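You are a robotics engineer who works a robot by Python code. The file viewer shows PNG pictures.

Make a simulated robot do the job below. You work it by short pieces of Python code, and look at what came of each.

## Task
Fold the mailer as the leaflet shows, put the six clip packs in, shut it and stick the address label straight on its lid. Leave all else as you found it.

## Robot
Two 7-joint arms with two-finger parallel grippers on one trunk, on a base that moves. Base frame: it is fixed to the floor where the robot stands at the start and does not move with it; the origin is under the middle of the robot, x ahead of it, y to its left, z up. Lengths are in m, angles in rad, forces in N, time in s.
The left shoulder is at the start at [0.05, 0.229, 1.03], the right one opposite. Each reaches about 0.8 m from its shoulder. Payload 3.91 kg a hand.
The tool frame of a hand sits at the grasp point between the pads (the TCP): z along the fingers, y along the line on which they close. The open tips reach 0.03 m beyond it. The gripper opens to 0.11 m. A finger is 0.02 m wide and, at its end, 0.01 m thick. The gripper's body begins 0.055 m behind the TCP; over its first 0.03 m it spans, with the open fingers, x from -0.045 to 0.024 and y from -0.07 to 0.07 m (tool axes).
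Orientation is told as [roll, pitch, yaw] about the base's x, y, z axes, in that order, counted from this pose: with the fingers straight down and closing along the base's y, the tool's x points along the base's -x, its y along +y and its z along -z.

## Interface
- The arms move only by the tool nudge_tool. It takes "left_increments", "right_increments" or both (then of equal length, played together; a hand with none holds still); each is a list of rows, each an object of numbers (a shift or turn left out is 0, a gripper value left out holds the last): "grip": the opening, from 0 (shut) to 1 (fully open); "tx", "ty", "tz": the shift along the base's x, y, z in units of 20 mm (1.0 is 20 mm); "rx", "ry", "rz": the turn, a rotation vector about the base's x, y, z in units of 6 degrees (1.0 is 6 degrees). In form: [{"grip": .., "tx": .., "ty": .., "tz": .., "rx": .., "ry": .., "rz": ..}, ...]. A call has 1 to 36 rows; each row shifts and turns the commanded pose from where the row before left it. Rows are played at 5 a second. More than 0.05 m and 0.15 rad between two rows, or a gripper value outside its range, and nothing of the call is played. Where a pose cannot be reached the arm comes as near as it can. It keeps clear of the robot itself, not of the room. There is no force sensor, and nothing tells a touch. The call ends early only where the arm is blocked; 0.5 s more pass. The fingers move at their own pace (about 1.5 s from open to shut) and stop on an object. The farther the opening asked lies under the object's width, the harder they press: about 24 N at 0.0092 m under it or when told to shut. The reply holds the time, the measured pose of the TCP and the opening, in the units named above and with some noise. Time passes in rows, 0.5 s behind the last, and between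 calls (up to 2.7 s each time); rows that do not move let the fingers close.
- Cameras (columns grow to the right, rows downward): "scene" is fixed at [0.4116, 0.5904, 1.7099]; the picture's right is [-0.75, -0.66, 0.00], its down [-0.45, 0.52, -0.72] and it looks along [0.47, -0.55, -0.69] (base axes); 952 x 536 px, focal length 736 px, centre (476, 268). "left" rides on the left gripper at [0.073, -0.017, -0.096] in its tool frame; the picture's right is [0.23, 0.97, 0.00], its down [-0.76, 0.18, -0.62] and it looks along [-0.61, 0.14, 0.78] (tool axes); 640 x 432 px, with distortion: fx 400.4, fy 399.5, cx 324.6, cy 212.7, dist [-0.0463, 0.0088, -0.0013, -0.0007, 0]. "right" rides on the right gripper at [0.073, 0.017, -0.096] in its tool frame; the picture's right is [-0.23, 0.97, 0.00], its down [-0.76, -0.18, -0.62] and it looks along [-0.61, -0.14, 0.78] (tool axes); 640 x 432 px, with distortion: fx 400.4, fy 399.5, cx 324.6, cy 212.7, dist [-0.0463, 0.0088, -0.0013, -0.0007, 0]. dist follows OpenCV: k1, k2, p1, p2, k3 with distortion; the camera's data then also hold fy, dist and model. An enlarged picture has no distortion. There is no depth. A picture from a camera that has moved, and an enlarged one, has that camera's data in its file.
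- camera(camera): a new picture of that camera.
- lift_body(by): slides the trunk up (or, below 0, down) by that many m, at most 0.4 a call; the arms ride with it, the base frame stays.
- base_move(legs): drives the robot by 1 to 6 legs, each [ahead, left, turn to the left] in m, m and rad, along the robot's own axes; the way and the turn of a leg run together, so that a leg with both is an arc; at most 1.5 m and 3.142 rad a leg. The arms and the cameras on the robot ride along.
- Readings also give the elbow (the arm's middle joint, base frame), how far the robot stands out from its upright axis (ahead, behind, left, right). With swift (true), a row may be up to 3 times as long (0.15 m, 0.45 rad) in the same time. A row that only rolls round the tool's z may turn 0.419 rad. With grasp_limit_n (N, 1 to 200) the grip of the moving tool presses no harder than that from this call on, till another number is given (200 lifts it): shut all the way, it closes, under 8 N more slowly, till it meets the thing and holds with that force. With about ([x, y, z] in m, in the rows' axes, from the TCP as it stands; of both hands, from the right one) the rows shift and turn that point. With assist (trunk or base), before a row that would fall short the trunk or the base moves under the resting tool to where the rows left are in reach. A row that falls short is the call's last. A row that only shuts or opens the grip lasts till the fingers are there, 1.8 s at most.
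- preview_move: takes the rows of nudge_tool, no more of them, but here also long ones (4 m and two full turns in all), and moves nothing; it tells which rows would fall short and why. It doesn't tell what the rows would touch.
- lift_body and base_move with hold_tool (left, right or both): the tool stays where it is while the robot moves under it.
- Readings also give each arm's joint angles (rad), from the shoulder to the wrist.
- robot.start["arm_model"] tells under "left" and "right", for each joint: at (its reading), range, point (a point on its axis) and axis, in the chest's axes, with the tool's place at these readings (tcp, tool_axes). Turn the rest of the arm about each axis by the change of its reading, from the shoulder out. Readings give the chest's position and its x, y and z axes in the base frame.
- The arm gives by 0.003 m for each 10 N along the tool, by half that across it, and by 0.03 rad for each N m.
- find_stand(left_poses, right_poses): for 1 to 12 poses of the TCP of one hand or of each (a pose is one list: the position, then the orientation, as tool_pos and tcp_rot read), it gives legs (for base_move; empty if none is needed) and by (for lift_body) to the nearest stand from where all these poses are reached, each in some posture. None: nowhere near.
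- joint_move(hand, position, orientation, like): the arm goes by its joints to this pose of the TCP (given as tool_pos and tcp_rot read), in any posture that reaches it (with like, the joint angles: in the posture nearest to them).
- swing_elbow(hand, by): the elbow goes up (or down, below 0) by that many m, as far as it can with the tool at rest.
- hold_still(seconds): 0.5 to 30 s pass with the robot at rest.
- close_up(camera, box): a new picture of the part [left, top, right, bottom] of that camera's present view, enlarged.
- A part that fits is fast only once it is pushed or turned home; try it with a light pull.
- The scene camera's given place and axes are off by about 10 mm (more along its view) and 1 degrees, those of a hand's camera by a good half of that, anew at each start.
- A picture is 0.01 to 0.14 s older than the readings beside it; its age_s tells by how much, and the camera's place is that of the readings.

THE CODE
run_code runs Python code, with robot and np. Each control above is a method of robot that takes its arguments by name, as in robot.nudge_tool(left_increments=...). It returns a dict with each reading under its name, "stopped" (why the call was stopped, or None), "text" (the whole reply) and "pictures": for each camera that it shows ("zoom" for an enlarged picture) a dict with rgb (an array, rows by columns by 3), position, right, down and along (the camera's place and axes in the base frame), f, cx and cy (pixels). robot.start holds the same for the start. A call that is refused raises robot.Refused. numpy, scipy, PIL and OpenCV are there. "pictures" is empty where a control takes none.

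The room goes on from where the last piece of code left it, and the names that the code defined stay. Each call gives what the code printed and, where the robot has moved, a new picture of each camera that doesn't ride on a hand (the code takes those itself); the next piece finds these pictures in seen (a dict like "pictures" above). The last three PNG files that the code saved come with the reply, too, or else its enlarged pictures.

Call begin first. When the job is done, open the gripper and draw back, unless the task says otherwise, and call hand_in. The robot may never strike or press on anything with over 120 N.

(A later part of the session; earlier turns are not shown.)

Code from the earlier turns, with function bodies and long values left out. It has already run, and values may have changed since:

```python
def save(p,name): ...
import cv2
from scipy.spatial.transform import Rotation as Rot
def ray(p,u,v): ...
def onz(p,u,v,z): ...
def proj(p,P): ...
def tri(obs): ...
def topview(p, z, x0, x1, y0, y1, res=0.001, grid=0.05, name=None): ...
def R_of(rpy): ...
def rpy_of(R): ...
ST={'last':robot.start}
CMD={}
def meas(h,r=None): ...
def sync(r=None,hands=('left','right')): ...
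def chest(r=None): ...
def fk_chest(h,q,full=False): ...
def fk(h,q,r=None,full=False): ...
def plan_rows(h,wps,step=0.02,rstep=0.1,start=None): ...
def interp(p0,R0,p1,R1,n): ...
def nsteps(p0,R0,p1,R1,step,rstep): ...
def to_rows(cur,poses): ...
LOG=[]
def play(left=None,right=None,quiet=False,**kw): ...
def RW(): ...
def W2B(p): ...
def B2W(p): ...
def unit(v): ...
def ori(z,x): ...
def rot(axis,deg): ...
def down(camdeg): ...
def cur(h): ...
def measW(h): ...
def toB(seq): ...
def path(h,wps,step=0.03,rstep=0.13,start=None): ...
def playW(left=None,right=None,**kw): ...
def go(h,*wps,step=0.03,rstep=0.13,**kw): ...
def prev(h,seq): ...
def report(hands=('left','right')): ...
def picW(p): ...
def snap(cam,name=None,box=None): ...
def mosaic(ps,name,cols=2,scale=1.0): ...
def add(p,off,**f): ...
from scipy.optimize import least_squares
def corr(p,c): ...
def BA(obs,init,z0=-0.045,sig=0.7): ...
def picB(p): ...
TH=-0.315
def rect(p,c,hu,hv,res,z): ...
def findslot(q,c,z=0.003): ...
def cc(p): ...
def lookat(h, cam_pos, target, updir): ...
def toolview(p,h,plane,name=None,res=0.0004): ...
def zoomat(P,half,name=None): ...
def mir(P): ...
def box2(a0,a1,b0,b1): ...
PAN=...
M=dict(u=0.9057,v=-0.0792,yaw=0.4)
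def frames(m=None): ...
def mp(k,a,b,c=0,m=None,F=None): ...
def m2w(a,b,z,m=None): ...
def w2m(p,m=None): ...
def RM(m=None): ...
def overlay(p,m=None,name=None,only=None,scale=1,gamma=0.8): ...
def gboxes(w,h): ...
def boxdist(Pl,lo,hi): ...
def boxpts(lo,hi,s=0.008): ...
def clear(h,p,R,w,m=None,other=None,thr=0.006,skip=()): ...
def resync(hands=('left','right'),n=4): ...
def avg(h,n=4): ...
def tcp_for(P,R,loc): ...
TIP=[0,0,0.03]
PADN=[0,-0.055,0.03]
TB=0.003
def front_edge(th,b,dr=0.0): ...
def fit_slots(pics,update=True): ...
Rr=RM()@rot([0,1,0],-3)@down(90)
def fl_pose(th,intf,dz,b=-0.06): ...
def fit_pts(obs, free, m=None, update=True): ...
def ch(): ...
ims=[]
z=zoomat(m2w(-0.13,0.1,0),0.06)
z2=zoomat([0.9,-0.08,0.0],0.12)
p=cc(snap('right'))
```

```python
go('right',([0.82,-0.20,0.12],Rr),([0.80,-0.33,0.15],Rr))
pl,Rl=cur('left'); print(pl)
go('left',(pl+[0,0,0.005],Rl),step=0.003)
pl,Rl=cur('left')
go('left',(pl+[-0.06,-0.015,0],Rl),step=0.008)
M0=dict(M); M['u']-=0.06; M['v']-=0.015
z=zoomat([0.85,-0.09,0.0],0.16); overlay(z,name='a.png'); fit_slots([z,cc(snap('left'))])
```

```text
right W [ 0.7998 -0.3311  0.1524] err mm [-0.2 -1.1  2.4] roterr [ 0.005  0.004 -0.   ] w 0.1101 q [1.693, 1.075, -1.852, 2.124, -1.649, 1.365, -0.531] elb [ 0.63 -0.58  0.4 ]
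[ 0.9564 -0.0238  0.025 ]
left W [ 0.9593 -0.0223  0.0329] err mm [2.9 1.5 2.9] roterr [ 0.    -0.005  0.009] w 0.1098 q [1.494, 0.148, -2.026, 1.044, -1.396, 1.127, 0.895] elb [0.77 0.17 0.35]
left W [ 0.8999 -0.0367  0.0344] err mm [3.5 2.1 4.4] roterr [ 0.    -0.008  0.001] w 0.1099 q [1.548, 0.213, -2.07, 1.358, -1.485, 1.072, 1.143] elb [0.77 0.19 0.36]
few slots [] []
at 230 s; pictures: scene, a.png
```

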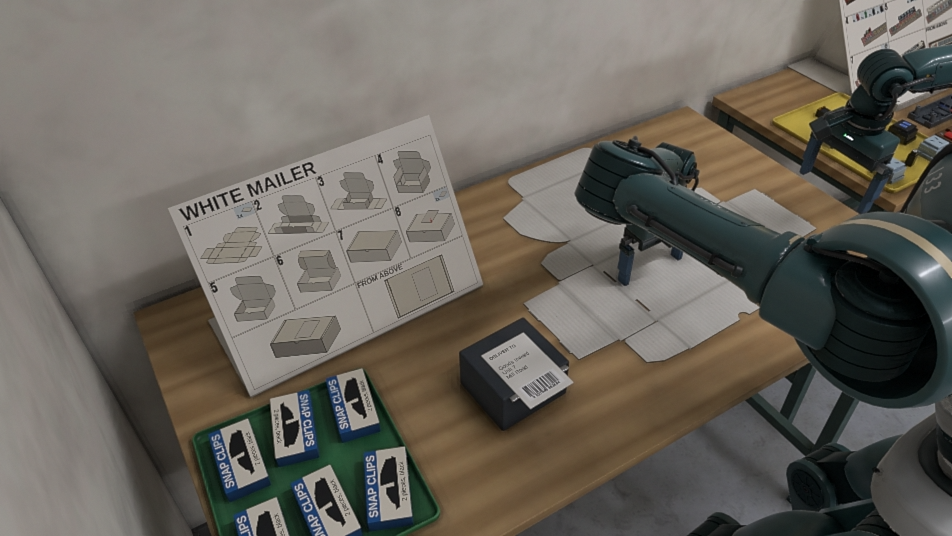

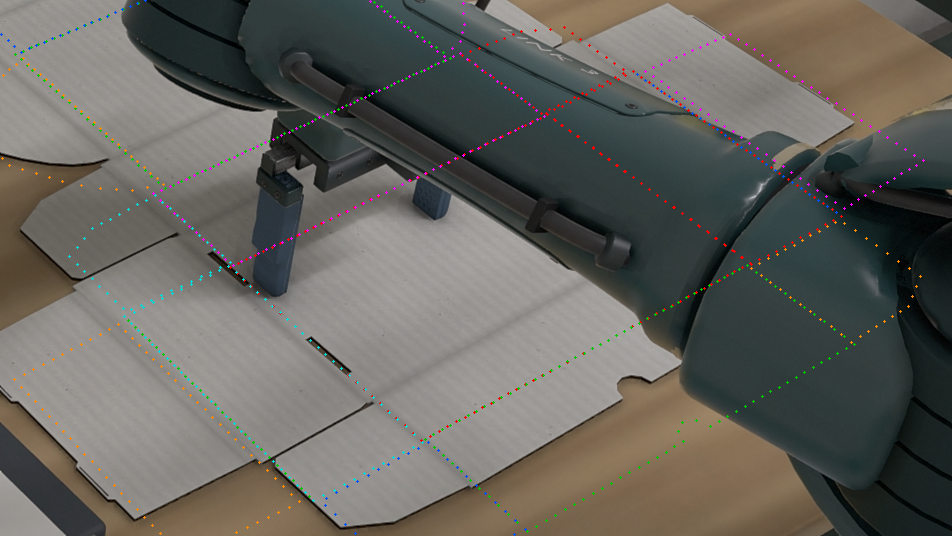

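```python
from scipy import ndimage as ndi
def free_edges():
    E=[]
    for k,(par,hp,ax,poly) in PAN.items():
        P=np.array(poly); c=P.mean(0)
        hinges=[]
        if par: hinges.append((hp,ax))
        hinges+=[(v[1],v[2]) for v in PAN.values() if v[0]==k]
        for j in range(len(P)):
            p,q=P[j],P[(j+1)%len(P)]; L=np.linalg.norm(q-p)
            if L<0.012: continue
            ish=False
            for hp_,ax_ in hinges:
                i=0 if ax_[1] else 1
                if abs(p[i]-hp_[i])<0.003 and abs(q[i]-hp_[i])<0.003: ish=True
            t=(q-p)/L; n=np.array([t[1],-t[0]]); n*=np.sign(n@((p+q)/2-c))
            for s in np.linspace(0.004,L-0.004,max(2,int(L/0.008))): E.append((k,p+t*s,t,n,ish))
    return E
EDG=free_edges()
def classes(p):
    im=cv2.GaussianBlur(np.asarray(p['rgb']).astype(np.float32),(0,0),0.7); r,g,b=im[...,0],im[...,1],im[...,2]
    sat=(r-b)/(r+1); lim={'scene':0.2,'left':0.2,'right':0.27}[p['cam']]
    wood=(sat>lim+0.08)&(r>45); board=(sat<lim-0.04)&(sat>-0.06)&(g>60)
    return im,sat,wood,board,lim
def fit_edges(pics,free=('u','v','yaw'),panels=None,rng=(0.02,0.008,0.004),update=True,m=None,show=None):
    m=dict(m or M); cl=[classes(p) for p in pics]
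    for r_ in rng:
        F=frames(m); obs=[]
        for p,(im,sat,wood,board,lim) in zip(pics,cl):
            H,Wd=sat.shape
            for k,pt,t,n,ish in EDG:
                if panels and k not in panels: continue
                R,t0=F[k]; P=R@[pt[0],pt[1],0]+t0; d=P-p['position']; dep=d@p['along']
                if dep<0.05 or np.linalg.norm(np.cross(d,p['along']))/dep>1.1: continue
                cosv=-(R[:,2]@unit(d))
                if abs(cosv)<0.2: continue
                loc=np.array([pt[0],pt[1],np.sign(cosv)*TB/2]); P=R@loc+t0
                uv=proj(p,[P,P+R@[t[0],t[1],0]*0.001,P+R@[n[0],n[1],0]*0.001]); tt=unit(uv[1]-uv[0]); nn=np.array([tt[1],-tt[0]]); nn*=np.sign(nn@(uv[2]-uv[0]))
                sc=p['f']/dep; s=np.arange(-(r_+0.003)*sc,(r_+0.006)*sc,0.5); Q=uv[0]+s[:,None]*nn
                if Q.min()<1 or Q[:,0].max()>Wd-2 or Q[:,1].max()>H-2: continue
                qi=np.round(Q).astype(int); bd=board[qi[:,1],qi[:,0]]; wd=wood[qi[:,1],qi[:,0]]
                g=ndi.map_coordinates(im[...,2],[Q[:,1],Q[:,0]],order=1); gr=np.r_[0,0,g[:-4]-g[4:],0,0]
                w1=max(3,int(0.0025*sc*2)); w2=max(6,int(0.006*sc*2)); best=None
                for i in range(w1+3,len(s)-w2):
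                    if gr[i]>12 and gr[i]>=gr[i-1] and gr[i]>=gr[i+1] and bd[i-w1-3:i-3].all() and wd[i+w2-3:i+w2].all():
                        if best is None or abs(s[i])<abs(s[best]): best=i
                if best is not None: obs.append((p,k,loc,nn,Q[best],sc))
        if len(obs)<6: print('few edges',len(obs)); return None
        def res(x):
            mm=dict(m); mm.update(zip(free,x)); F=frames(mm); out=np.zeros(len(obs))
            for p in pics:
                idx=[i for i,o in enumerate(obs) if o[0] is p]
                if not idx: continue
                P=np.array([F[obs[i][1]][0]@obs[i][2]+F[obs[i][1]][1] for i in idx]); uv=proj(p,P)
                out[idx]=[(uv[j]-obs[i][4])@obs[i][3]/obs[i][5]*1000 for j,i in enumerate(idx)]
            return np.r_[out,[(xx-m[k])*(10 if k in('u','v','z') else 0.02) for k,xx in zip(free,x)]]
        s=least_squares(res,[m[k] for k in free],x_scale=[0.001 if k in('u','v','z') else 0.3 for k in free],loss='cauchy',f_scale=max(0.7,r_*200))
        m.update(zip(free,map(float,s.x))); e=res(s.x)[:len(obs)]
    cnt={}
    for o,ee in zip(obs,e):
        if abs(ee)<1.5: cnt[o[1]]=cnt.get(o[1],0)+1
    print('fit',{k:round(m[k],4) for k in free},'n',len(obs),'med',round(float(np.median(np.abs(e))),2),cnt)
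    if update: M.update(m)
    return m
M.update(u=0.885,v=-0.085,yaw=3,front=1)
go('left',(cur('left')[0]+[0,0,0.05],),([0.70,0.22,0.22],down(-30)))
z=zoomat([0.93,-0.08,0.0],0.24); fit_edges([z],rng=(0.025,0.015,0.008,0.004)); overlay(z,name='a.png'); fit_slots([z],update=False)
```

```text
left W [0.7015 0.2204 0.2177] err mm [ 1.5  0.4 -2.3] roterr [-0.004 -0.001  0.   ] w 0.1099 q [2.185, 1.461, -2.098, 2.409, -1.463, 1.574, 0.405] elb [0.51 0.45 0.4 ]
fit {'u': 0.8866, 'v': -0.0873, 'yaw': 2.7379} n 158 med 0.31 {'feL': 2, 'feR': 3, 'beL': 14, 'beR': 11, 'lid': 2, 'tuck': 41, 'flL': 23, 'flR': 6, 'outL': 1, 'outR': 2, 'inL': 14, 'inR': 35}
slots 2 [ 0.8858 -0.0874] 2.8556682329026124 res mm 0.00419207648094666
at 233 s; pictures: scene, a.png
```

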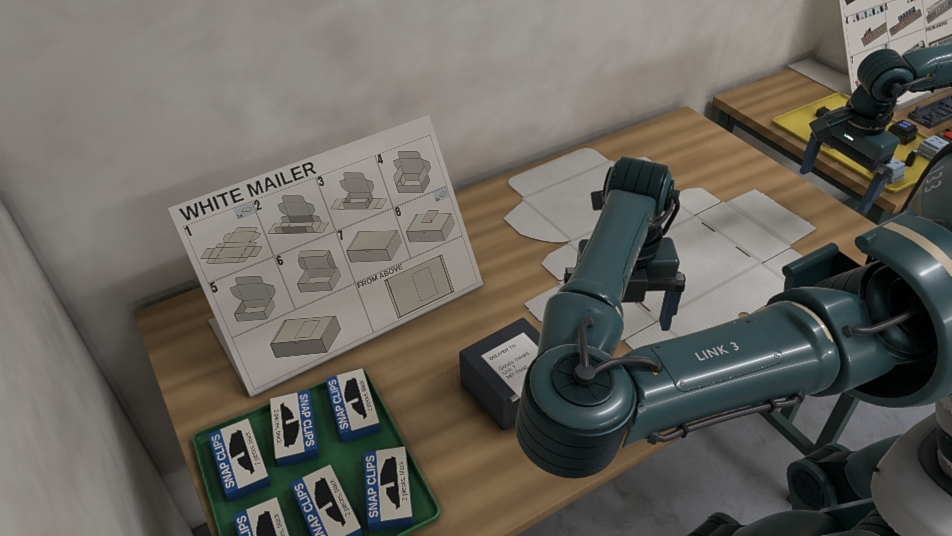

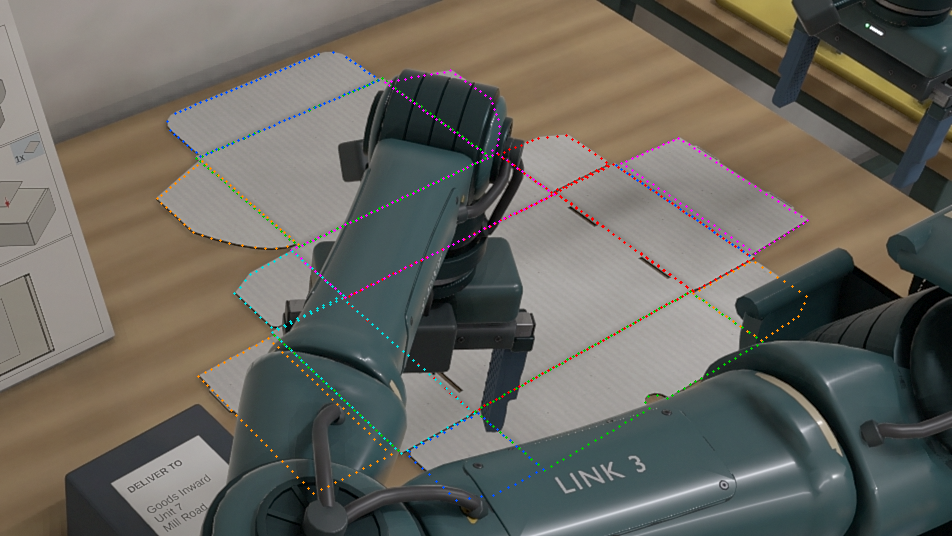

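```python
def both(lw,rw,step=0.03,rstep=0.13,**kw):
    L=[];Rr_=[];sl=cur('left');sr=cur('right')
    for a,b in zip(lw,rw):
        pa=np.array(a[0],float);Ra=a[1] if len(a)>1 and a[1] is not None else sl[1]
        pb=np.array(b[0],float);Rb=b[1] if len(b)>1 and b[1] is not None else sr[1]
        n=max(nsteps(*sl,pa,Ra,step,rstep),nsteps(*sr,pb,Rb,step,rstep))
        L+=[s+((a[2],) if len(a)>2 else ()) for s in interp(*sl,pa,Ra,n)]; Rr_+=[s+((b[2],) if len(b)>2 else ()) for s in interp(*sr,pb,Rb,n)]
        sl=(pa,Ra);sr=(pb,Rb)
    return playW(left=L,right=Rr_,**kw)
def tp(P,R,*g): return (tcp_for(P,R,TIP),R)+g
def hook(m,s,da,z,*g): return tp(m2w(0.077+0.0105+da,s*0.2105,z,m),RM(m)@down(0),*g)
print(prev('left',path('left',[hook(M,1,0.005,0.06),hook(M,1,0.005,0.0)])),prev('right',path('right',[hook(M,-1,0.005,0.06),hook(M,-1,0.005,0.0)])))
both([hook(M,1,0.005,0.12,0.0),hook(M,1,0.005,0.012)],[hook(M,-1,0.005,0.12,0.0),hook(M,-1,0.005,0.012)])
both([hook(M,1,0.005,-0.0005)],[hook(M,-1,0.005,-0.001)],step=0.004)
mosaic([overlay(cc(snap('left'))),overlay(cc(snap('right')))],'a.png')
```

```text
every row is in reach every row is in reach
left W [0.9672 0.1289 0.0422] err mm [-1.8  1.5  0.2] roterr [ 0.    -0.001  0.006] w 0.0 q [1.578, 0.48, -2.112, 1.183, -1.344, 1.079, 0.693] elb [0.74 0.27 0.37]
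right W [ 0.9877 -0.293   0.0441] err mm [-1.4  0.1  2.1] roterr [ 0.005 -0.003  0.004] w 0.0003 q [1.443, 0.476, -1.852, 1.072, -1.508, 1.215, 0.553] elb [ 0.75 -0.44  0.34]
left W [0.9699 0.1289 0.0305] err mm [0.9 1.5 1. ] roterr [ 0.    -0.001  0.006] w 0.0 q [1.55, 0.464, -2.11, 1.148, -1.346, 1.063, 0.681] elb [0.74 0.27 0.36]
right W [ 0.9884 -0.2932  0.0312] err mm [-0.7 -0.1  2.2] roterr [ 0.005 -0.003  0.004] w 0.0003 q [1.415, 0.459, -1.854, 1.038, -1.511, 1.194, 0.541] elb [ 0.74 -0.43  0.33]
at 239 s; pictures: scene, a.png
```

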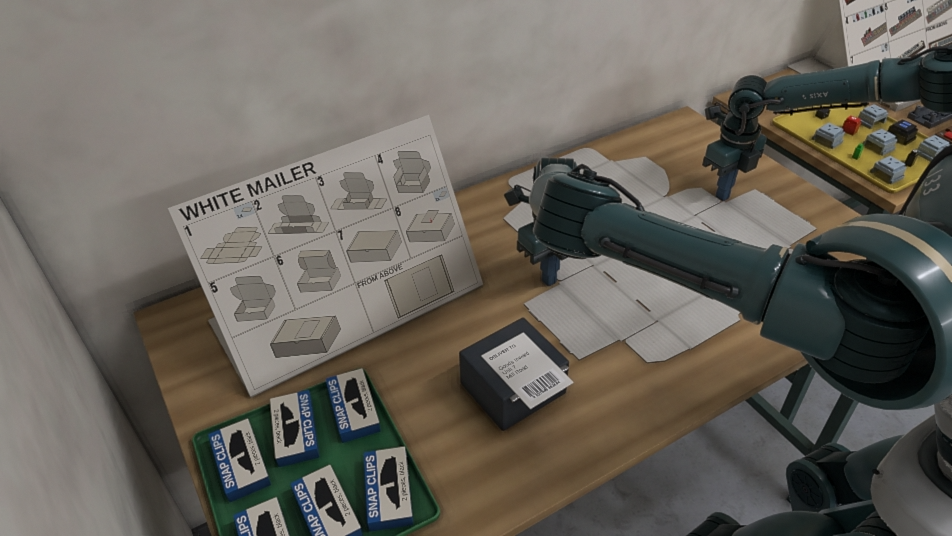

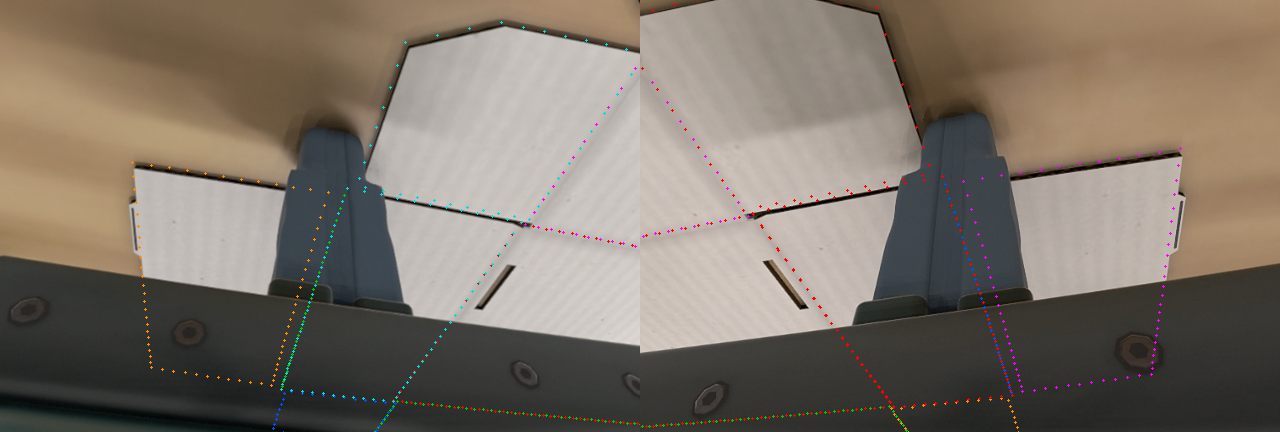

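```python
Mt=dict(M,u=0.745,v=-0.10,yaw=0.0)
both([hook(M,1,0.0,-0.001),hook(Mt,1,0.0,-0.001)],[hook(M,-1,0.0,-0.002),hook(Mt,-1,0.0,-0.002)],step=0.006)
M.update(Mt)
pl,pr=cc(snap('left')),cc(snap('right')); z=zoomat([0.85,-0.1,0.0],0.24)
fit_edges([z,pl,pr],rng=(0.015,0.008,0.004)); overlay(z,name='a.png')
```

```text
left W [0.8328 0.1128 0.0308] err mm [0.3 2.3 1.8] roterr [-0.001 -0.003 -0.002] w 0.0 q [1.649, 0.693, -2.206, 1.819, -1.667, 0.986, 1.129] elb [0.71 0.33 0.39]
right W [ 0.8337 -0.3107  0.0315] err mm [ 1.2 -0.2  3.5] roterr [ 0.009 -0.006 -0.006] w 0.0003 q [1.484, 0.85, -1.981, 1.834, -1.766, 1.121, 1.049] elb [ 0.68 -0.53  0.35]
fit {'u': 0.7467, 'v': -0.0983, 'yaw': 0.0684} n 132 med 0.34 {'feL': 1, 'beR': 17, 'lid': 1, 'tuck': 23, 'flR': 23, 'outL': 2, 'inL': 34, 'inR': 18, 'beL': 5}
at 245 s; pictures: scene, a.png
```

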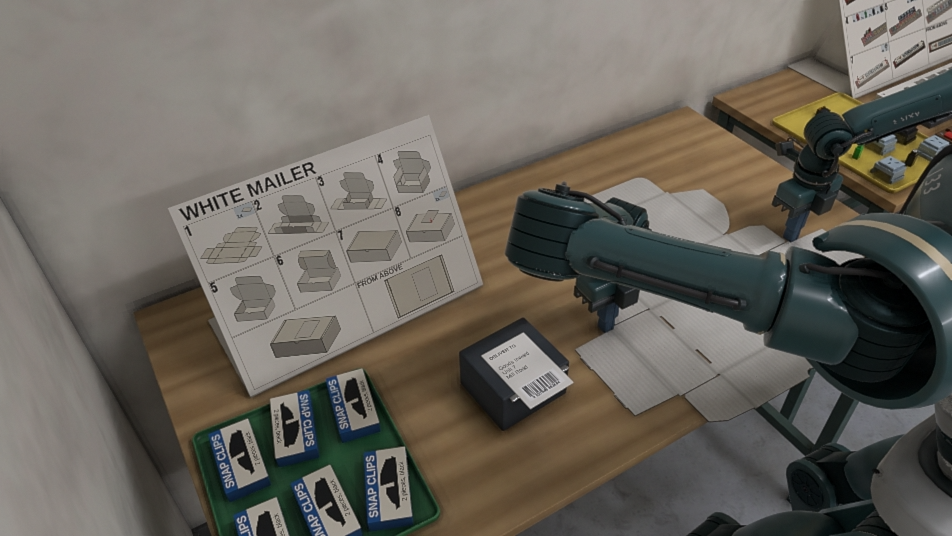

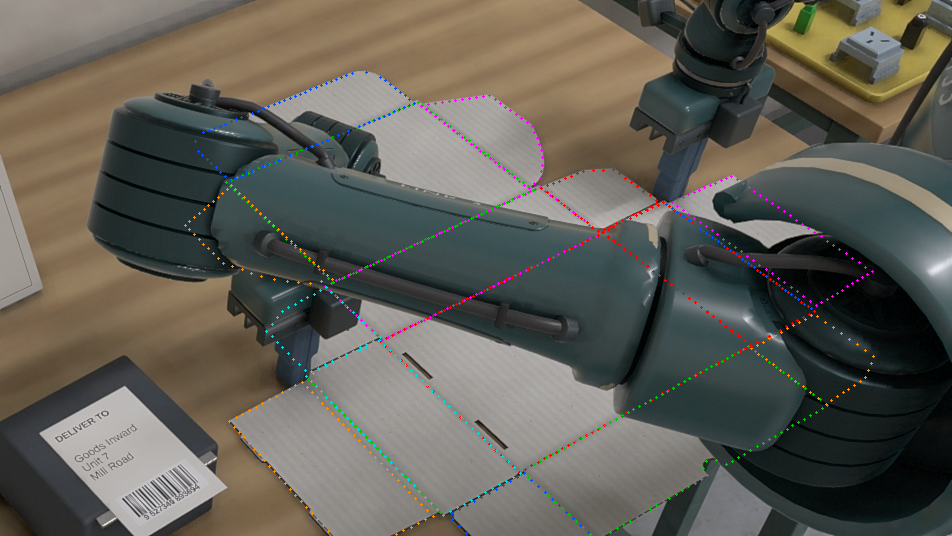

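```python
both([(cur('left')[0]+[0.005,0.003,0.05],)],[(cur('right')[0]+[0.005,-0.003,0.08],)])
Rl=RM()@down(0); pin=m2w(0.045,0.055,TB)
Rr=RM()@rot([0,1,0],-20)@down(90)
PADC=[0,-0.055,0.012]
def fl_pose(th,intf,b=-0.06,dz=0): return (tcp_for(front_edge(th,b)+[intf,0,dz],Rr,PADC),Rr)
wp=[([0.70,-0.22,0.15],Rr,1.0),fl_pose(0,-0.010,dz=0.05),fl_pose(0,-0.010)]
print(prev('right',path('right',wp)))
for w in wp[1:]: print(clear('right',w[0],w[1],0.11))
go('left',tp(pin+[0,0,0.04],Rl,1.0)); robot.hold_still(seconds=1)
go('left',tp(pin+[0,0,0.006],Rl)); go('left',tp(pin+[0,0,-0.007],Rl),step=0.004)
go('right',wp[0],wp[1])
p=cc(snap('right')); overlay(p,name='a.png',scale=1.5); print(onz(p,200,100,0))
```

```text
left W [0.8375 0.1147 0.0781] err mm [-0.   1.2 -0.9] roterr [-0.001 -0.001 -0.002] w 0.0 q [1.744, 0.74, -2.159, 1.873, -1.585, 1.08, 1.093] elb [0.7  0.34 0.41]
right W [ 0.8363 -0.3138  0.1105] err mm [-1.2 -0.3  2.5] roterr [ 0.009 -0.006 -0.004] w 0.0003 q [1.623, 0.922, -1.892, 1.925, -1.637, 1.288, 1.016] elb [ 0.66 -0.54  0.38]
right hand would fall short: row 12, 13, 15 (row 12: joint 4 at its end (1 is at the shoulder); short by 0.012 m and 0.105 rad; the last pose is in reach with the trunk moved by 0.05 m; with assist the robot looks for a place from which the rows are in reach)
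{}
{}
left W [ 0.7937 -0.0423  0.0722] err mm [ 2.   0.9 -0.8] roterr [-0.004  0.004  0.   ] w 0.1098 q [1.672, 0.312, -2.066, 1.852, -1.602, 1.094, 1.52] elb [0.76 0.22 0.4 ]
left W [ 0.793  -0.0416  0.0394] err mm [1.3 1.7 0.4] roterr [-0.004  0.004  0.   ] w 0.1098 q [1.602, 0.293, -2.103, 1.805, -1.667, 1.051, 1.524] elb [0.76 0.22 0.38]
left W [ 0.7934 -0.0411  0.0334] err mm [1.7 2.1 7.4] roterr [0.    0.    0.001] w 0.1098 q [1.59, 0.286, -2.108, 1.791, -1.677, 1.047, 1.525] elb [0.76 0.21 0.37]
STOP/EXTRA: None {'right hand out of reach, approached as far as the arm can': 'row 12 (row 12: joint 4 at its end (1 is at the shoulder); short by 0.013 m and 0.105 rad)'}
right W [ 0.7198 -0.2326  0.1446] err mm [ 90.1 -74.2  63. ] roterr [ 0.043  0.047 -0.229] w 0.1099 q [1.719, 0.747, -2.009, 2.499, -2.07, 1.384, 0.497] elb [ 0.7  -0.51  0.41]
[ 0.6864 -0.2301  0.    ]
at 254 s; pictures: scene, a.png
```

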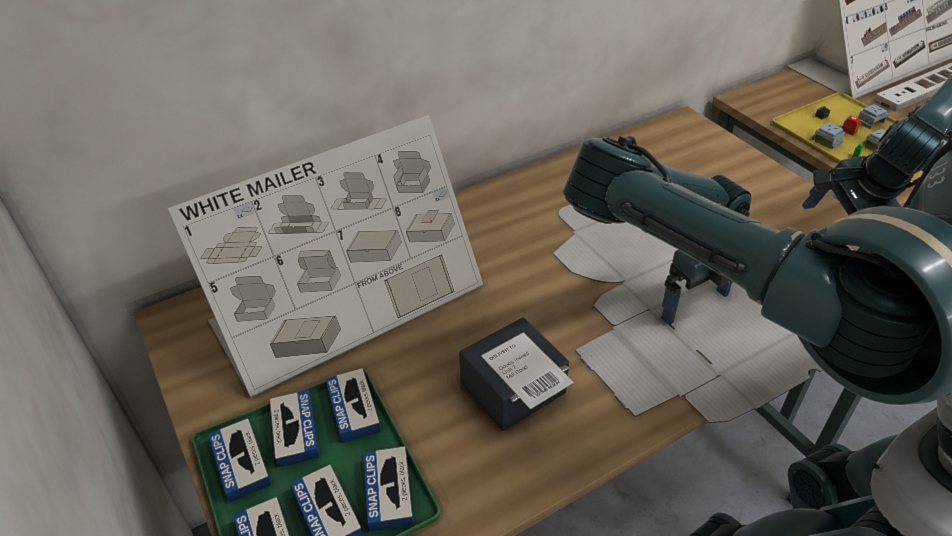

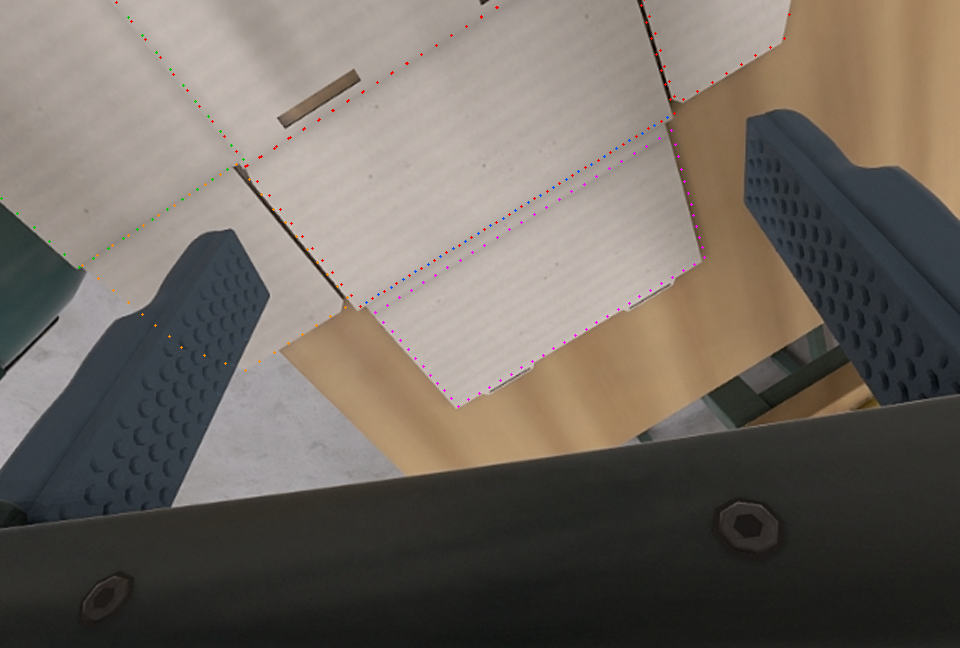

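```python
def play(left=None,right=None,quiet=False,check=True,**kw):
    n=max(len(left or []),len(right or []))
    seq={}
    for h,s in (('left',left),('right',right)):
        if s: seq[h]=list(s)+[s[-1][:2]]*(n-len(s))
    if check:
        k=int(np.ceil(n/36)); idx=sorted(set(list(range(n-1,-1,-k))))
        t=robot.preview_move(**{h+'_increments':to_rows(CMD[h],[s[i] for i in idx]) for h,s in seq.items()})['text']
        if 'every row is in reach' not in t or 'short' in t: raise RuntimeError('preview (%d rows, every %d): '%(n,k)+t)
    for i in range(0,n,36):
        args={h+'_increments':to_rows(CMD[h],s[i:i+36]) for h,s in seq.items()}
        r=robot.nudge_tool(**args,**kw); ST['last']=r; LOG.append(r['text'])
        extra=[k for k in r if k not in robot.start and k!='pictures' and 'allow a turn' not in k]
        if r['stopped'] or extra:
            print('STOP/EXTRA:',r['stopped'],{k:r[k] for k in extra})
        if r['stopped'] or any('short' in k or 'reach' in k for k in extra):
            sync(r,hands=list(seq)); report(); raise RuntimeError('stopped')
        for h,s in seq.items(): CMD[h]=s[min(i+36,n)-1][:2]
    if not quiet: report(list(seq))
    return True
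sync(hands=('right',))
go('right',(cur('right')[0]+[0.06,-0.03,0],))
go('left',(cur('left')[0]+[0,0,0.08],))
def base(du,dv,dth=0,**kw):
    r0=ST['last']; hd=r0['robot x, y, heading'][2]-TH
    d=rot([0,0,1],-np.degrees(hd))@[du,dv,0]
    r=robot.base_move(legs=[[float(d[0]),float(d[1]),dth]],**kw); ST['last']=r
    if r['stopped']: print('BASE STOP',r['stopped'])
    ST['last']=robot.hold_still(seconds=2); sync(); print('chest',B2W(ST['last']['chest position']),'heading',ST['last']['robot x, y, heading'][2]-TH)
base(-0.10,0); report()
```

```text
right W [ 0.7828 -0.2641  0.1451] err mm [ 3.  -1.4  0.5] roterr [-0. -0.  0.] w 0.1099 q [1.747, 0.871, -2.007, 2.33, -2.009, 1.286, 0.209] elb [ 0.68 -0.54  0.42]
left W [ 0.7918 -0.0422  0.1067] err mm [0.2 1.1 0.7] roterr [-0.003  0.002 -0.002] w 0.1098 q [1.707, 0.34, -2.019, 1.887, -1.567, 1.145, 1.511] elb [0.76 0.23 0.42]
chest [ 0.3094 -0.0863  0.3878] heading 0.0030000000000000027
left W [ 0.6904 -0.0423  0.107 ] err mm [0. 0. 0.] roterr [0. 0. 0.] w 0.1098 q [1.705, 0.34, -2.019, 1.885, -1.567, 1.145, 1.51] elb [0.66 0.23 0.42]
right W [ 0.682  -0.2633  0.1452] err mm [0. 0. 0.] roterr [0. 0. 0.] w 0.1099 q [1.747, 0.869, -2.007, 2.33, -2.011, 1.288, 0.211] elb [ 0.57 -0.54  0.42]
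at 259 s; pictures: scene
```

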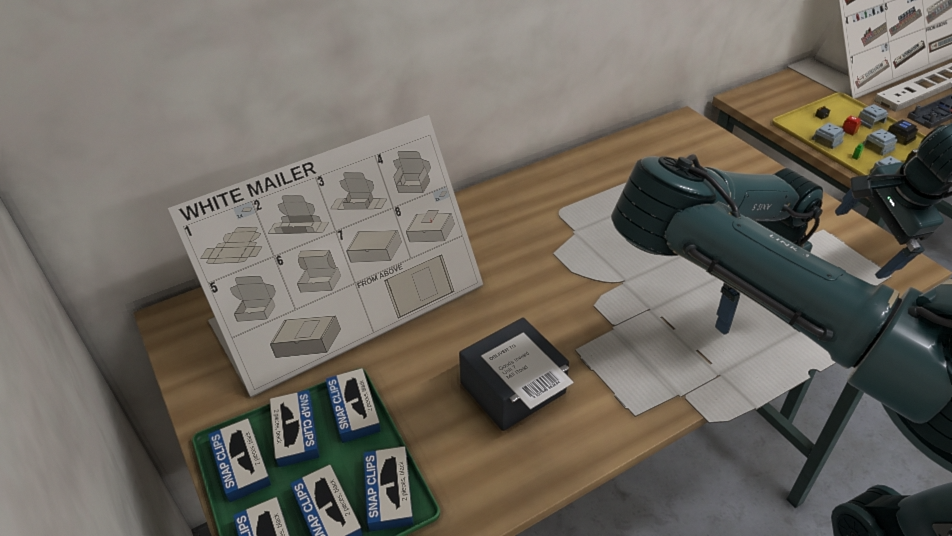

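```python
go('left',tp(pin+[0,0,0.05],Rl))
go('right',([0.66,-0.20,0.13],Rr))
pl,pr=cc(snap('left')),cc(snap('right')); fit_edges([pr,pl],rng=(0.008,0.004),update=False); fit_slots([pl,pr])
Rl=RM()@down(0); pin=m2w(0.045,0.055,TB); Rr=RM()@rot([0,1,0],-20)@down(90)
go('left',tp(pin+[0,0,0.006],Rl)); go('left',tp(pin+[0,0,-0.007],Rl),step=0.004)
go('right',fl_pose(0,-0.010,dz=0.05))
p=cc(snap('right')); overlay(p,name='a.png',scale=1.5)
```

```text
left W [ 0.7923 -0.0448  0.0807] err mm [ 0.6 -1.6 -2.3] roterr [-0.004  0.006 -0.002] w 0.1098 q [1.593, 0.246, -1.983, 1.428, -1.478, 1.171, 1.152] elb [0.66 0.2  0.39]
right W [ 0.6574 -0.1985  0.1296] err mm [-2.6  1.5 -0.4] roterr [ 0.001  0.002 -0.003] w 0.1099 q [1.67, 0.634, -1.997, 2.349, -2.131, 1.328, 0.264] elb [ 0.62 -0.48  0.4 ]
fit {'u': 0.7454, 'v': -0.0968, 'yaw': -0.0289} n 51 med 0.35 {'feR': 4, 'beR': 8, 'inR': 35}
slots 4 [ 0.7454 -0.098 ] 0.029712250609713352 res mm 1.2819446903375997
left W [ 0.7916 -0.0447  0.0361] err mm [ 1.3 -1.8 -2.9] roterr [-0.005  0.003  0.001] w 0.1098 q [1.51, 0.216, -2.016, 1.365, -1.529, 1.108, 1.147] elb [0.66 0.19 0.36]
left W [ 0.7904 -0.0433  0.0324] err mm [ 0.1 -0.3  6.4] roterr [-0.001 -0.004 -0.001] w 0.1099 q [1.501, 0.216, -2.023, 1.361, -1.541, 1.1, 1.15] elb [0.66 0.19 0.35]
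right W [ 0.6283 -0.1587  0.0821] err mm [-0.  -0.6  0.5] roterr [ 0.004 -0.001 -0.001] w 0.1099 q [1.508, 0.44, -2.033, 2.293, -2.281, 1.388, 0.449] elb [ 0.65 -0.43  0.36]
at 265 s; pictures: scene, a.png
```

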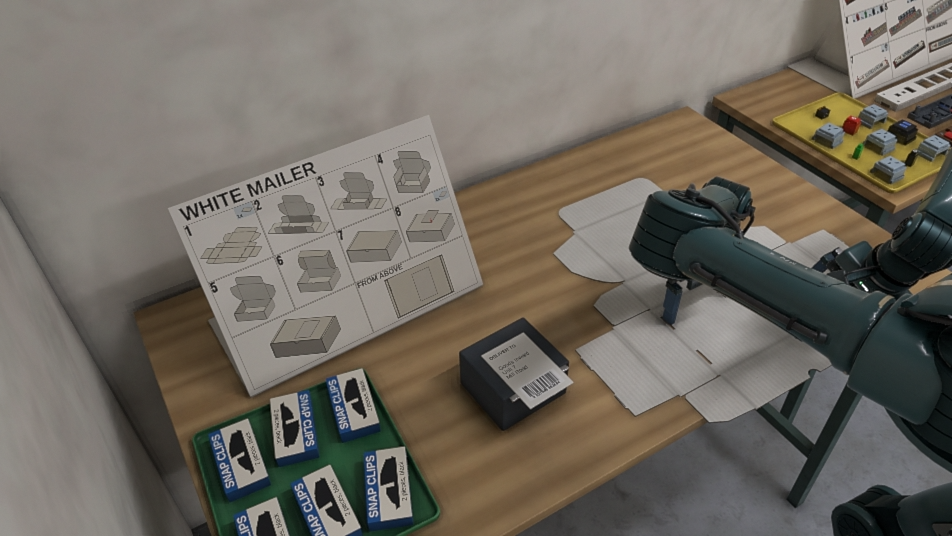

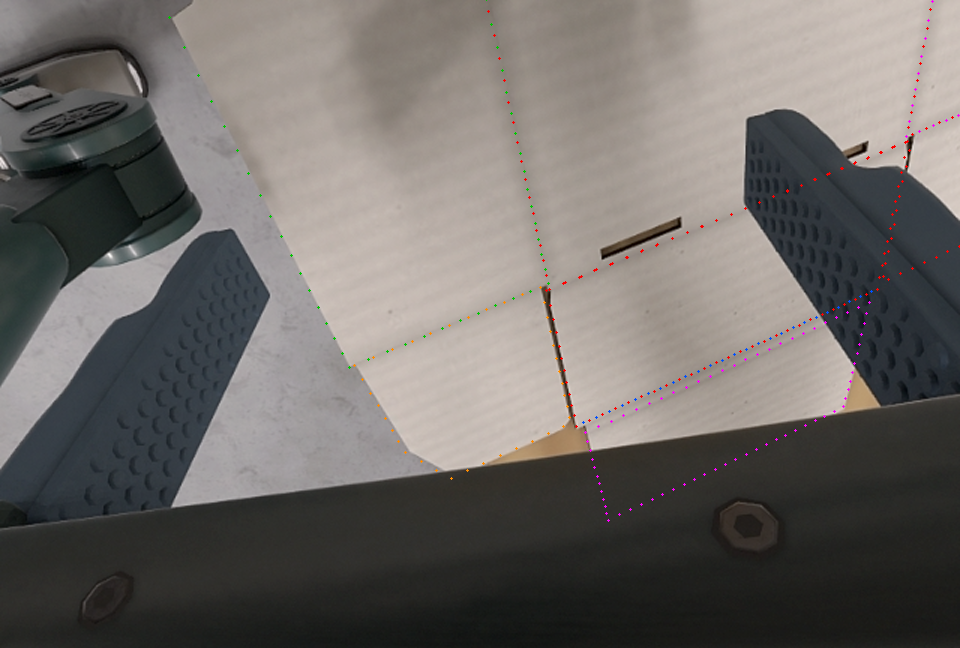

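```python
go('right',fl_pose(0,-0.010),step=0.01)
go('right',fl_pose(0,0.004),step=0.003)
ims=[]
for t0,t1 in ((0,20),(20,45)):
    playW(right=[fl_pose(t,0.004) for t in np.linspace(t0,t1,9)[1:]])
    p=cc(snap('right')); ims.append(overlay(p,dict(M,front=t1),scale=1))
mosaic(ims,'a.png')
```

```text
right W [ 0.6286 -0.1594  0.0317] err mm [ 0.3 -1.4  0.1] roterr [ 0.003  0.    -0.003] w 0.1099 q [1.419, 0.408, -2.121, 2.206, -2.41, 1.33, 0.476] elb [ 0.65 -0.42  0.33]
right W [ 0.6393 -0.1574  0.0301] err mm [-3.   0.6 -1.5] roterr [0.003 0.007 0.002] w 0.1099 q [1.428, 0.414, -2.11, 2.169, -2.382, 1.299, 0.435] elb [ 0.65 -0.42  0.33]
right W [ 0.6443 -0.1595  0.0567] err mm [-2.5 -1.5 -0.6] roterr [0.001 0.005 0.003] w 0.1099 q [1.484, 0.435, -2.07, 2.211, -2.311, 1.323, 0.405] elb [ 0.65 -0.43  0.35]
right W [ 0.662  -0.1599  0.0837] err mm [-2.3 -1.9 -1.1] roterr [0.001 0.007 0.003] w 0.1099 q [1.546, 0.461, -2.016, 2.206, -2.213, 1.318, 0.335] elb [ 0.64 -0.44  0.37]
at 272 s; pictures: scene, a.png
```

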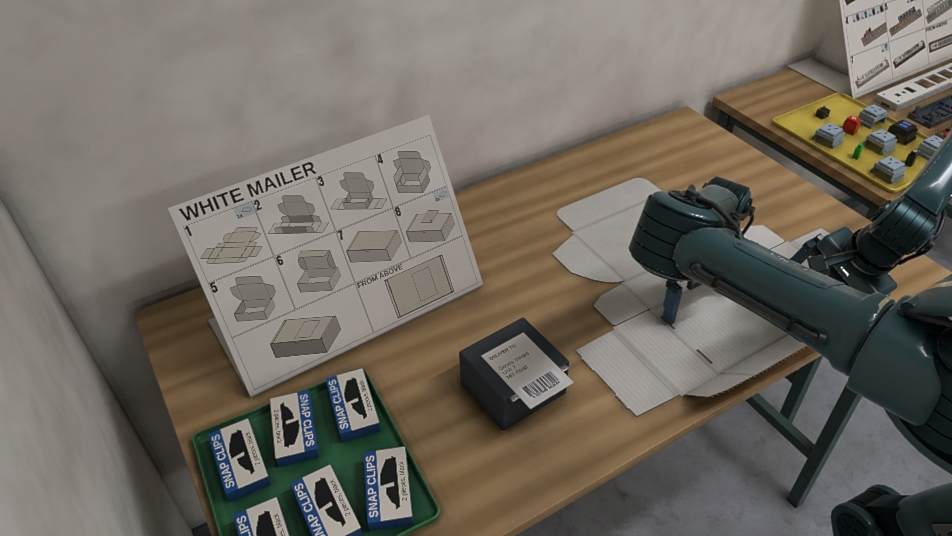

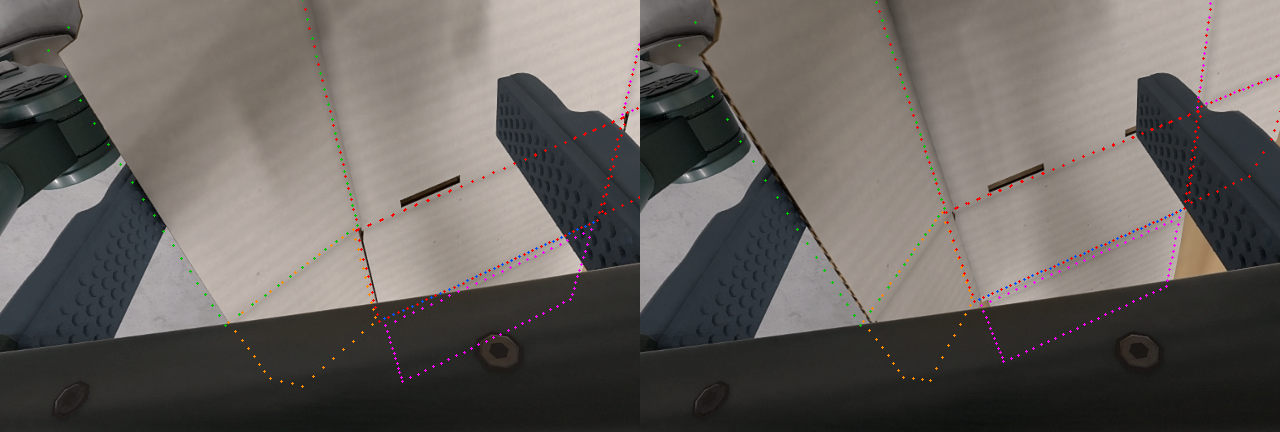

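```python
def front_face(th,r,b,off=TB/2):
    t=np.radians(th); return m2w(-0.0795-r*np.cos(t)-off*np.sin(t),b,TB/2+r*np.sin(t)-off*np.cos(t))
def fpush(th,r=0.058,b=-0.06): return (tcp_for(front_face(th,r,b),Rr,PADN),Rr)
playW(right=[fl_pose(t,0.003) for t in np.linspace(45,68,6)[1:]]+[fpush(t) for t in np.linspace(72,90,5)])
p=cc(snap('right')); i1=overlay(p,dict(M,front=90))
go('right',(cur('right')[0]+[-0.05,0,0.0],),step=0.006)
p2=cc(snap('right')); i2=overlay(p2,dict(M,front=70)); mosaic([i1,i2],'a.png')
z=zoomat(m2w(-0.08,0.1,0.03),0.09); overlay(z,dict(M,front=70),name='b.png');
```

```text
right W [ 0.7039 -0.159   0.1059] err mm [-1.9 -1.1 -0.6] roterr [ 0.001  0.012 -0.001] w 0.1099 q [1.623, 0.476, -1.977, 2.103, -2.086, 1.265, 0.195] elb [ 0.64 -0.44  0.39]
right W [ 0.6575 -0.1595  0.1075] err mm [ 1.6 -1.5  1. ] roterr [ 0.004 -0.001 -0.003] w 0.1099 q [1.6, 0.471, -1.984, 2.26, -2.161, 1.351, 0.353] elb [ 0.64 -0.44  0.38]
at 276 s; pictures: scene, a.png, b.png
```

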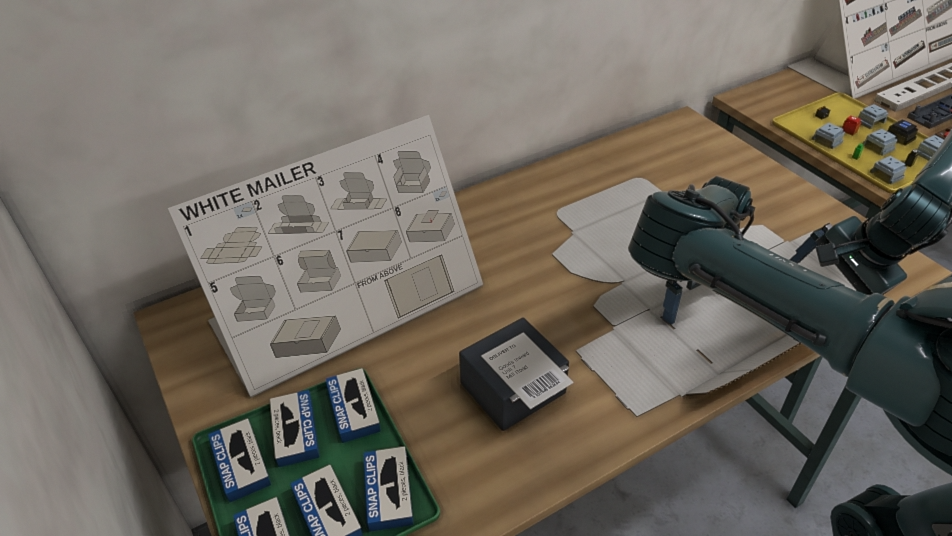

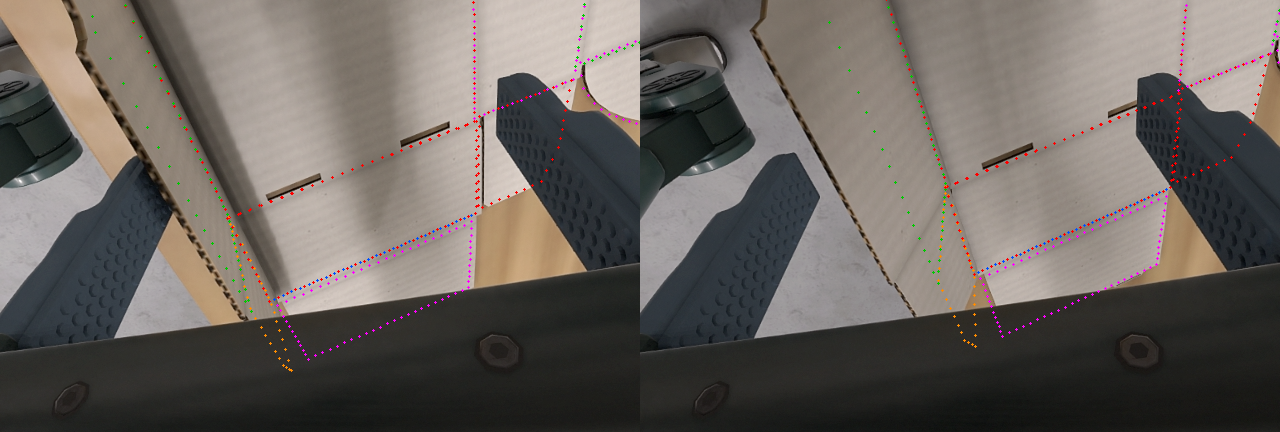

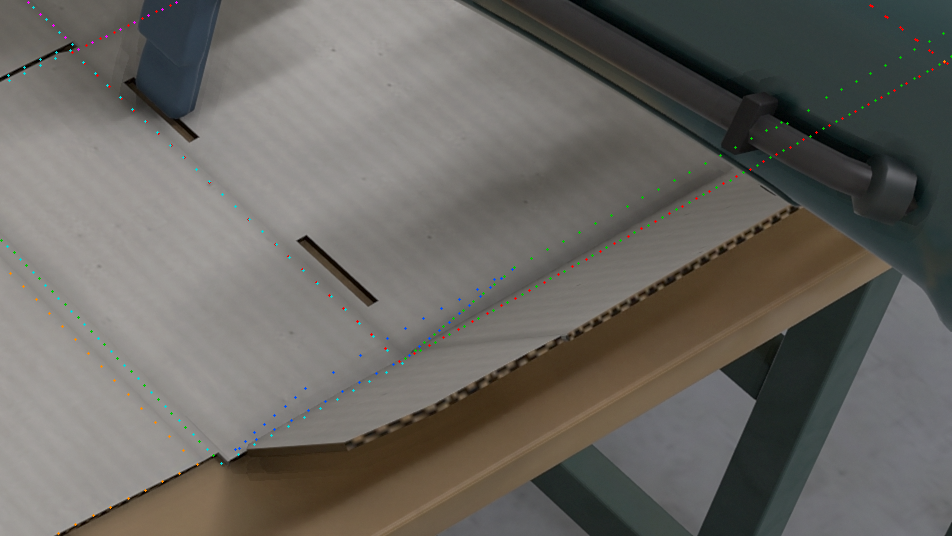

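```python
fit_slots([p2,z,p])
fit_pts([(p2,'front',-0.1547,-0.0105,0,112,31),(p2,'front',-0.1547,-0.123,0,249,284),(z,'front',-0.1547,0.123,0,565,337),(z,'feL',-0.151,0.172,0,349,445)],['front'])
fit_pts([(p,'front',-0.1547,-0.0105,0,79,51)],['front'],update=False);
```

```text
slots 4 [ 0.7461 -0.099 ] 0.5772628152354867 res mm 0.8706187722494763
{'front': 51.4284} res mm [ -0.3  -2.    1.3   0.7  -0.3   0.2  27.3 -11.8]
{'front': 85.0136} res mm [-0.2 -0.6]
at 276 s; pictures: none, as the robot has not moved
```

```python
fit_pts([(p2,'front',-0.1547,-0.0105,0,112,31),(p2,'front',-0.1547,-0.123,0,249,284),(z,'front',-0.1547,0.123,0,565,337)],['front'])
Rr=RM()@rot([0,1,0],-20)@down(90)
def PN(w): return [0,-w/2,0.03]
def fpush(th,r=0.06,b=-0.06,w=0.05): return (tcp_for(front_face(th,r,b),Rr,PN(w)),Rr)
go('right',(cur('right')[0]+[-0.03,0,0],Rr,0.05/0.11)); robot.hold_still(seconds=1)
Lp=cur('left')+(0.11,)
for t in (90,110,130,150): print(t,clear('right',*fpush(t),0.05,dict(M,front=t),Lp))
playW(right=path('right',[fpush(72)],step=0.006)+[fpush(t) for t in np.linspace(76,128,14)])
p=cc(snap('right')); i1=overlay(p,dict(M,front=125)); z1=zoomat(m2w(-0.08,0.1,0.03),0.09)
playW(right=[fpush(t) for t in np.linspace(124,72,12)])
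p2=cc(snap('right')); i2=overlay(p2,dict(M,front=85)); mosaic([i1,i2],'a.png')
z=zoomat(m2w(-0.08,0.1,0.03),0.09); mosaic([overlay(z1,dict(M,front=125)),overlay(z,dict(M,front=85))],'b.png',cols=1);
```

```text
{'front': 51.0708} res mm [-0.7 -1.9  0.9  0.6 -0.1  0.6]
right W [ 0.627  -0.159   0.1089] err mm [ 1.2 -1.   2.4] roterr [-0.002 -0.003 -0.   ] w 0.0499 q [1.6, 0.443, -2.002, 2.347, -2.185, 1.398, 0.447] elb [ 0.65 -0.43  0.38]
90 {'tip-/front': 0.2}
110 {'tip-/front': 0.2}
130 {'tip-/front': 0.2}
150 {'tip-/front': 0.1}
right W [ 0.7161 -0.1602  0.0873] err mm [-0.1 -1.   0.9] roterr [-0.002 -0.001 -0.   ] w 0.0499 q [1.583, 0.473, -1.997, 2.053, -2.136, 1.234, 0.169] elb [ 0.65 -0.44  0.38]
right W [ 0.6588 -0.1604  0.0956] err mm [-1.7 -0.6  0.8] roterr [-0.002 -0.003 -0.   ] w 0.0499 q [1.583, 0.469, -2.009, 2.241, -2.192, 1.332, 0.342] elb [ 0.65 -0.44  0.38]
at 285 s; pictures: scene, a.png, b.png
```

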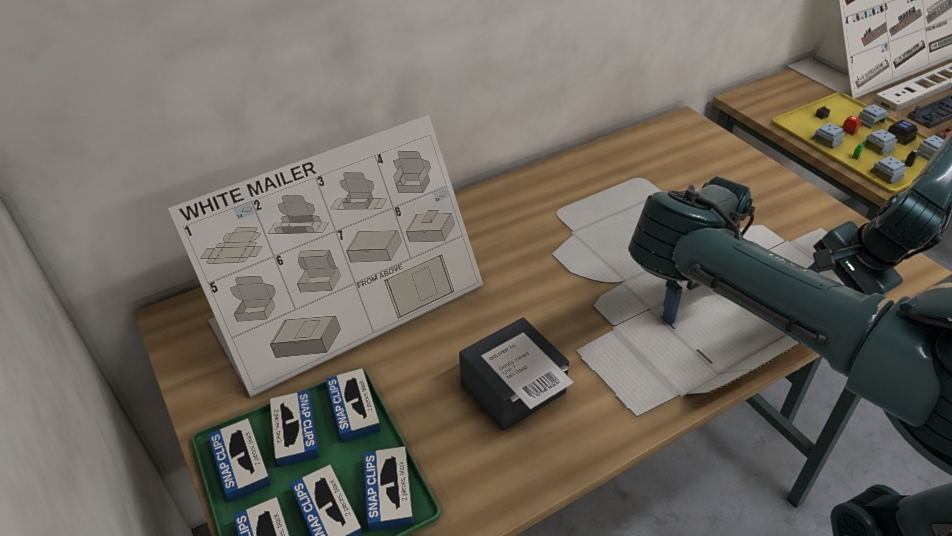

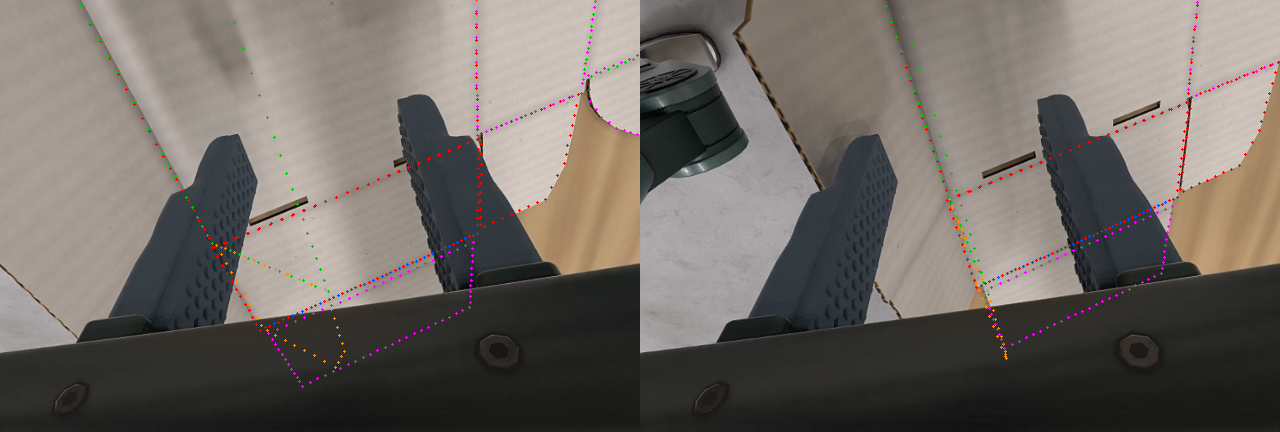

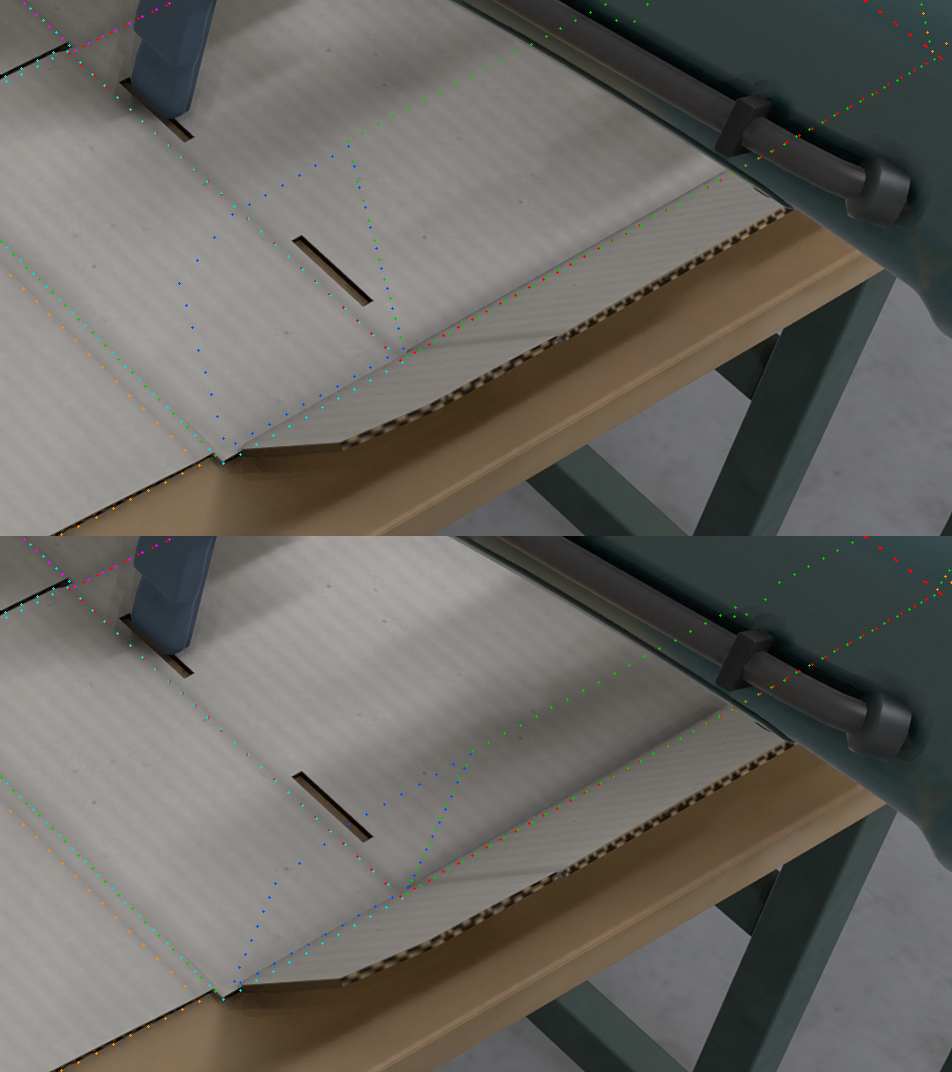

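```python
def fl_pose(th,intf,b=-0.06,dz=0,w=0.05): return (tcp_for(front_edge(th,b)+[intf,0,dz],Rr,[0,-w/2,0.012]),Rr)
go('right',(cur('right')[0]+[0,0,0.02],),fl_pose(50,-0.015,dz=0.04),fl_pose(50,-0.012),step=0.01)
playW(right=path('right',[fl_pose(50,0.002)],step=0.005)+[fl_pose(t,0.002) for t in np.linspace(54,68,4)]+[fpush(t) for t in np.linspace(72,130,15)])
p=cc(snap('right')); i1=overlay(p,dict(M,front=125)); z1=zoomat(m2w(-0.08,0.1,0.03),0.09)
playW(right=[fpush(t) for t in np.linspace(126,72,12)])
p2=cc(snap('right')); i2=overlay(p2,dict(M,front=85)); mosaic([i1,i2],'a.png')
z=zoomat(m2w(-0.08,0.1,0.03),0.09); mosaic([overlay(z1,dict(M,front=125)),overlay(z,dict(M,front=85))],'b.png',cols=1);
```

```text
right W [ 0.6266 -0.1599  0.08  ] err mm [0.3 0.1 1.1] roterr [ 0.    -0.001 -0.   ] w 0.0499 q [1.56, 0.433, -2.049, 2.323, -2.251, 1.377, 0.464] elb [ 0.65 -0.43  0.36]
right W [ 0.716  -0.1597  0.0869] err mm [-1.8 -0.5  1.7] roterr [-0.     0.002  0.003] w 0.0502 q [1.607, 0.469, -2.004, 2.056, -2.112, 1.223, 0.168] elb [ 0.65 -0.44  0.38]
right W [ 0.6616 -0.16    0.0938] err mm [ 1.2 -0.2 -1. ] roterr [-0.003 -0.003 -0.   ] w 0.0501 q [1.597, 0.471, -2.002, 2.244, -2.173, 1.332, 0.335] elb [ 0.64 -0.44  0.38]
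at 296 s; pictures: scene, a.png, b.png
```

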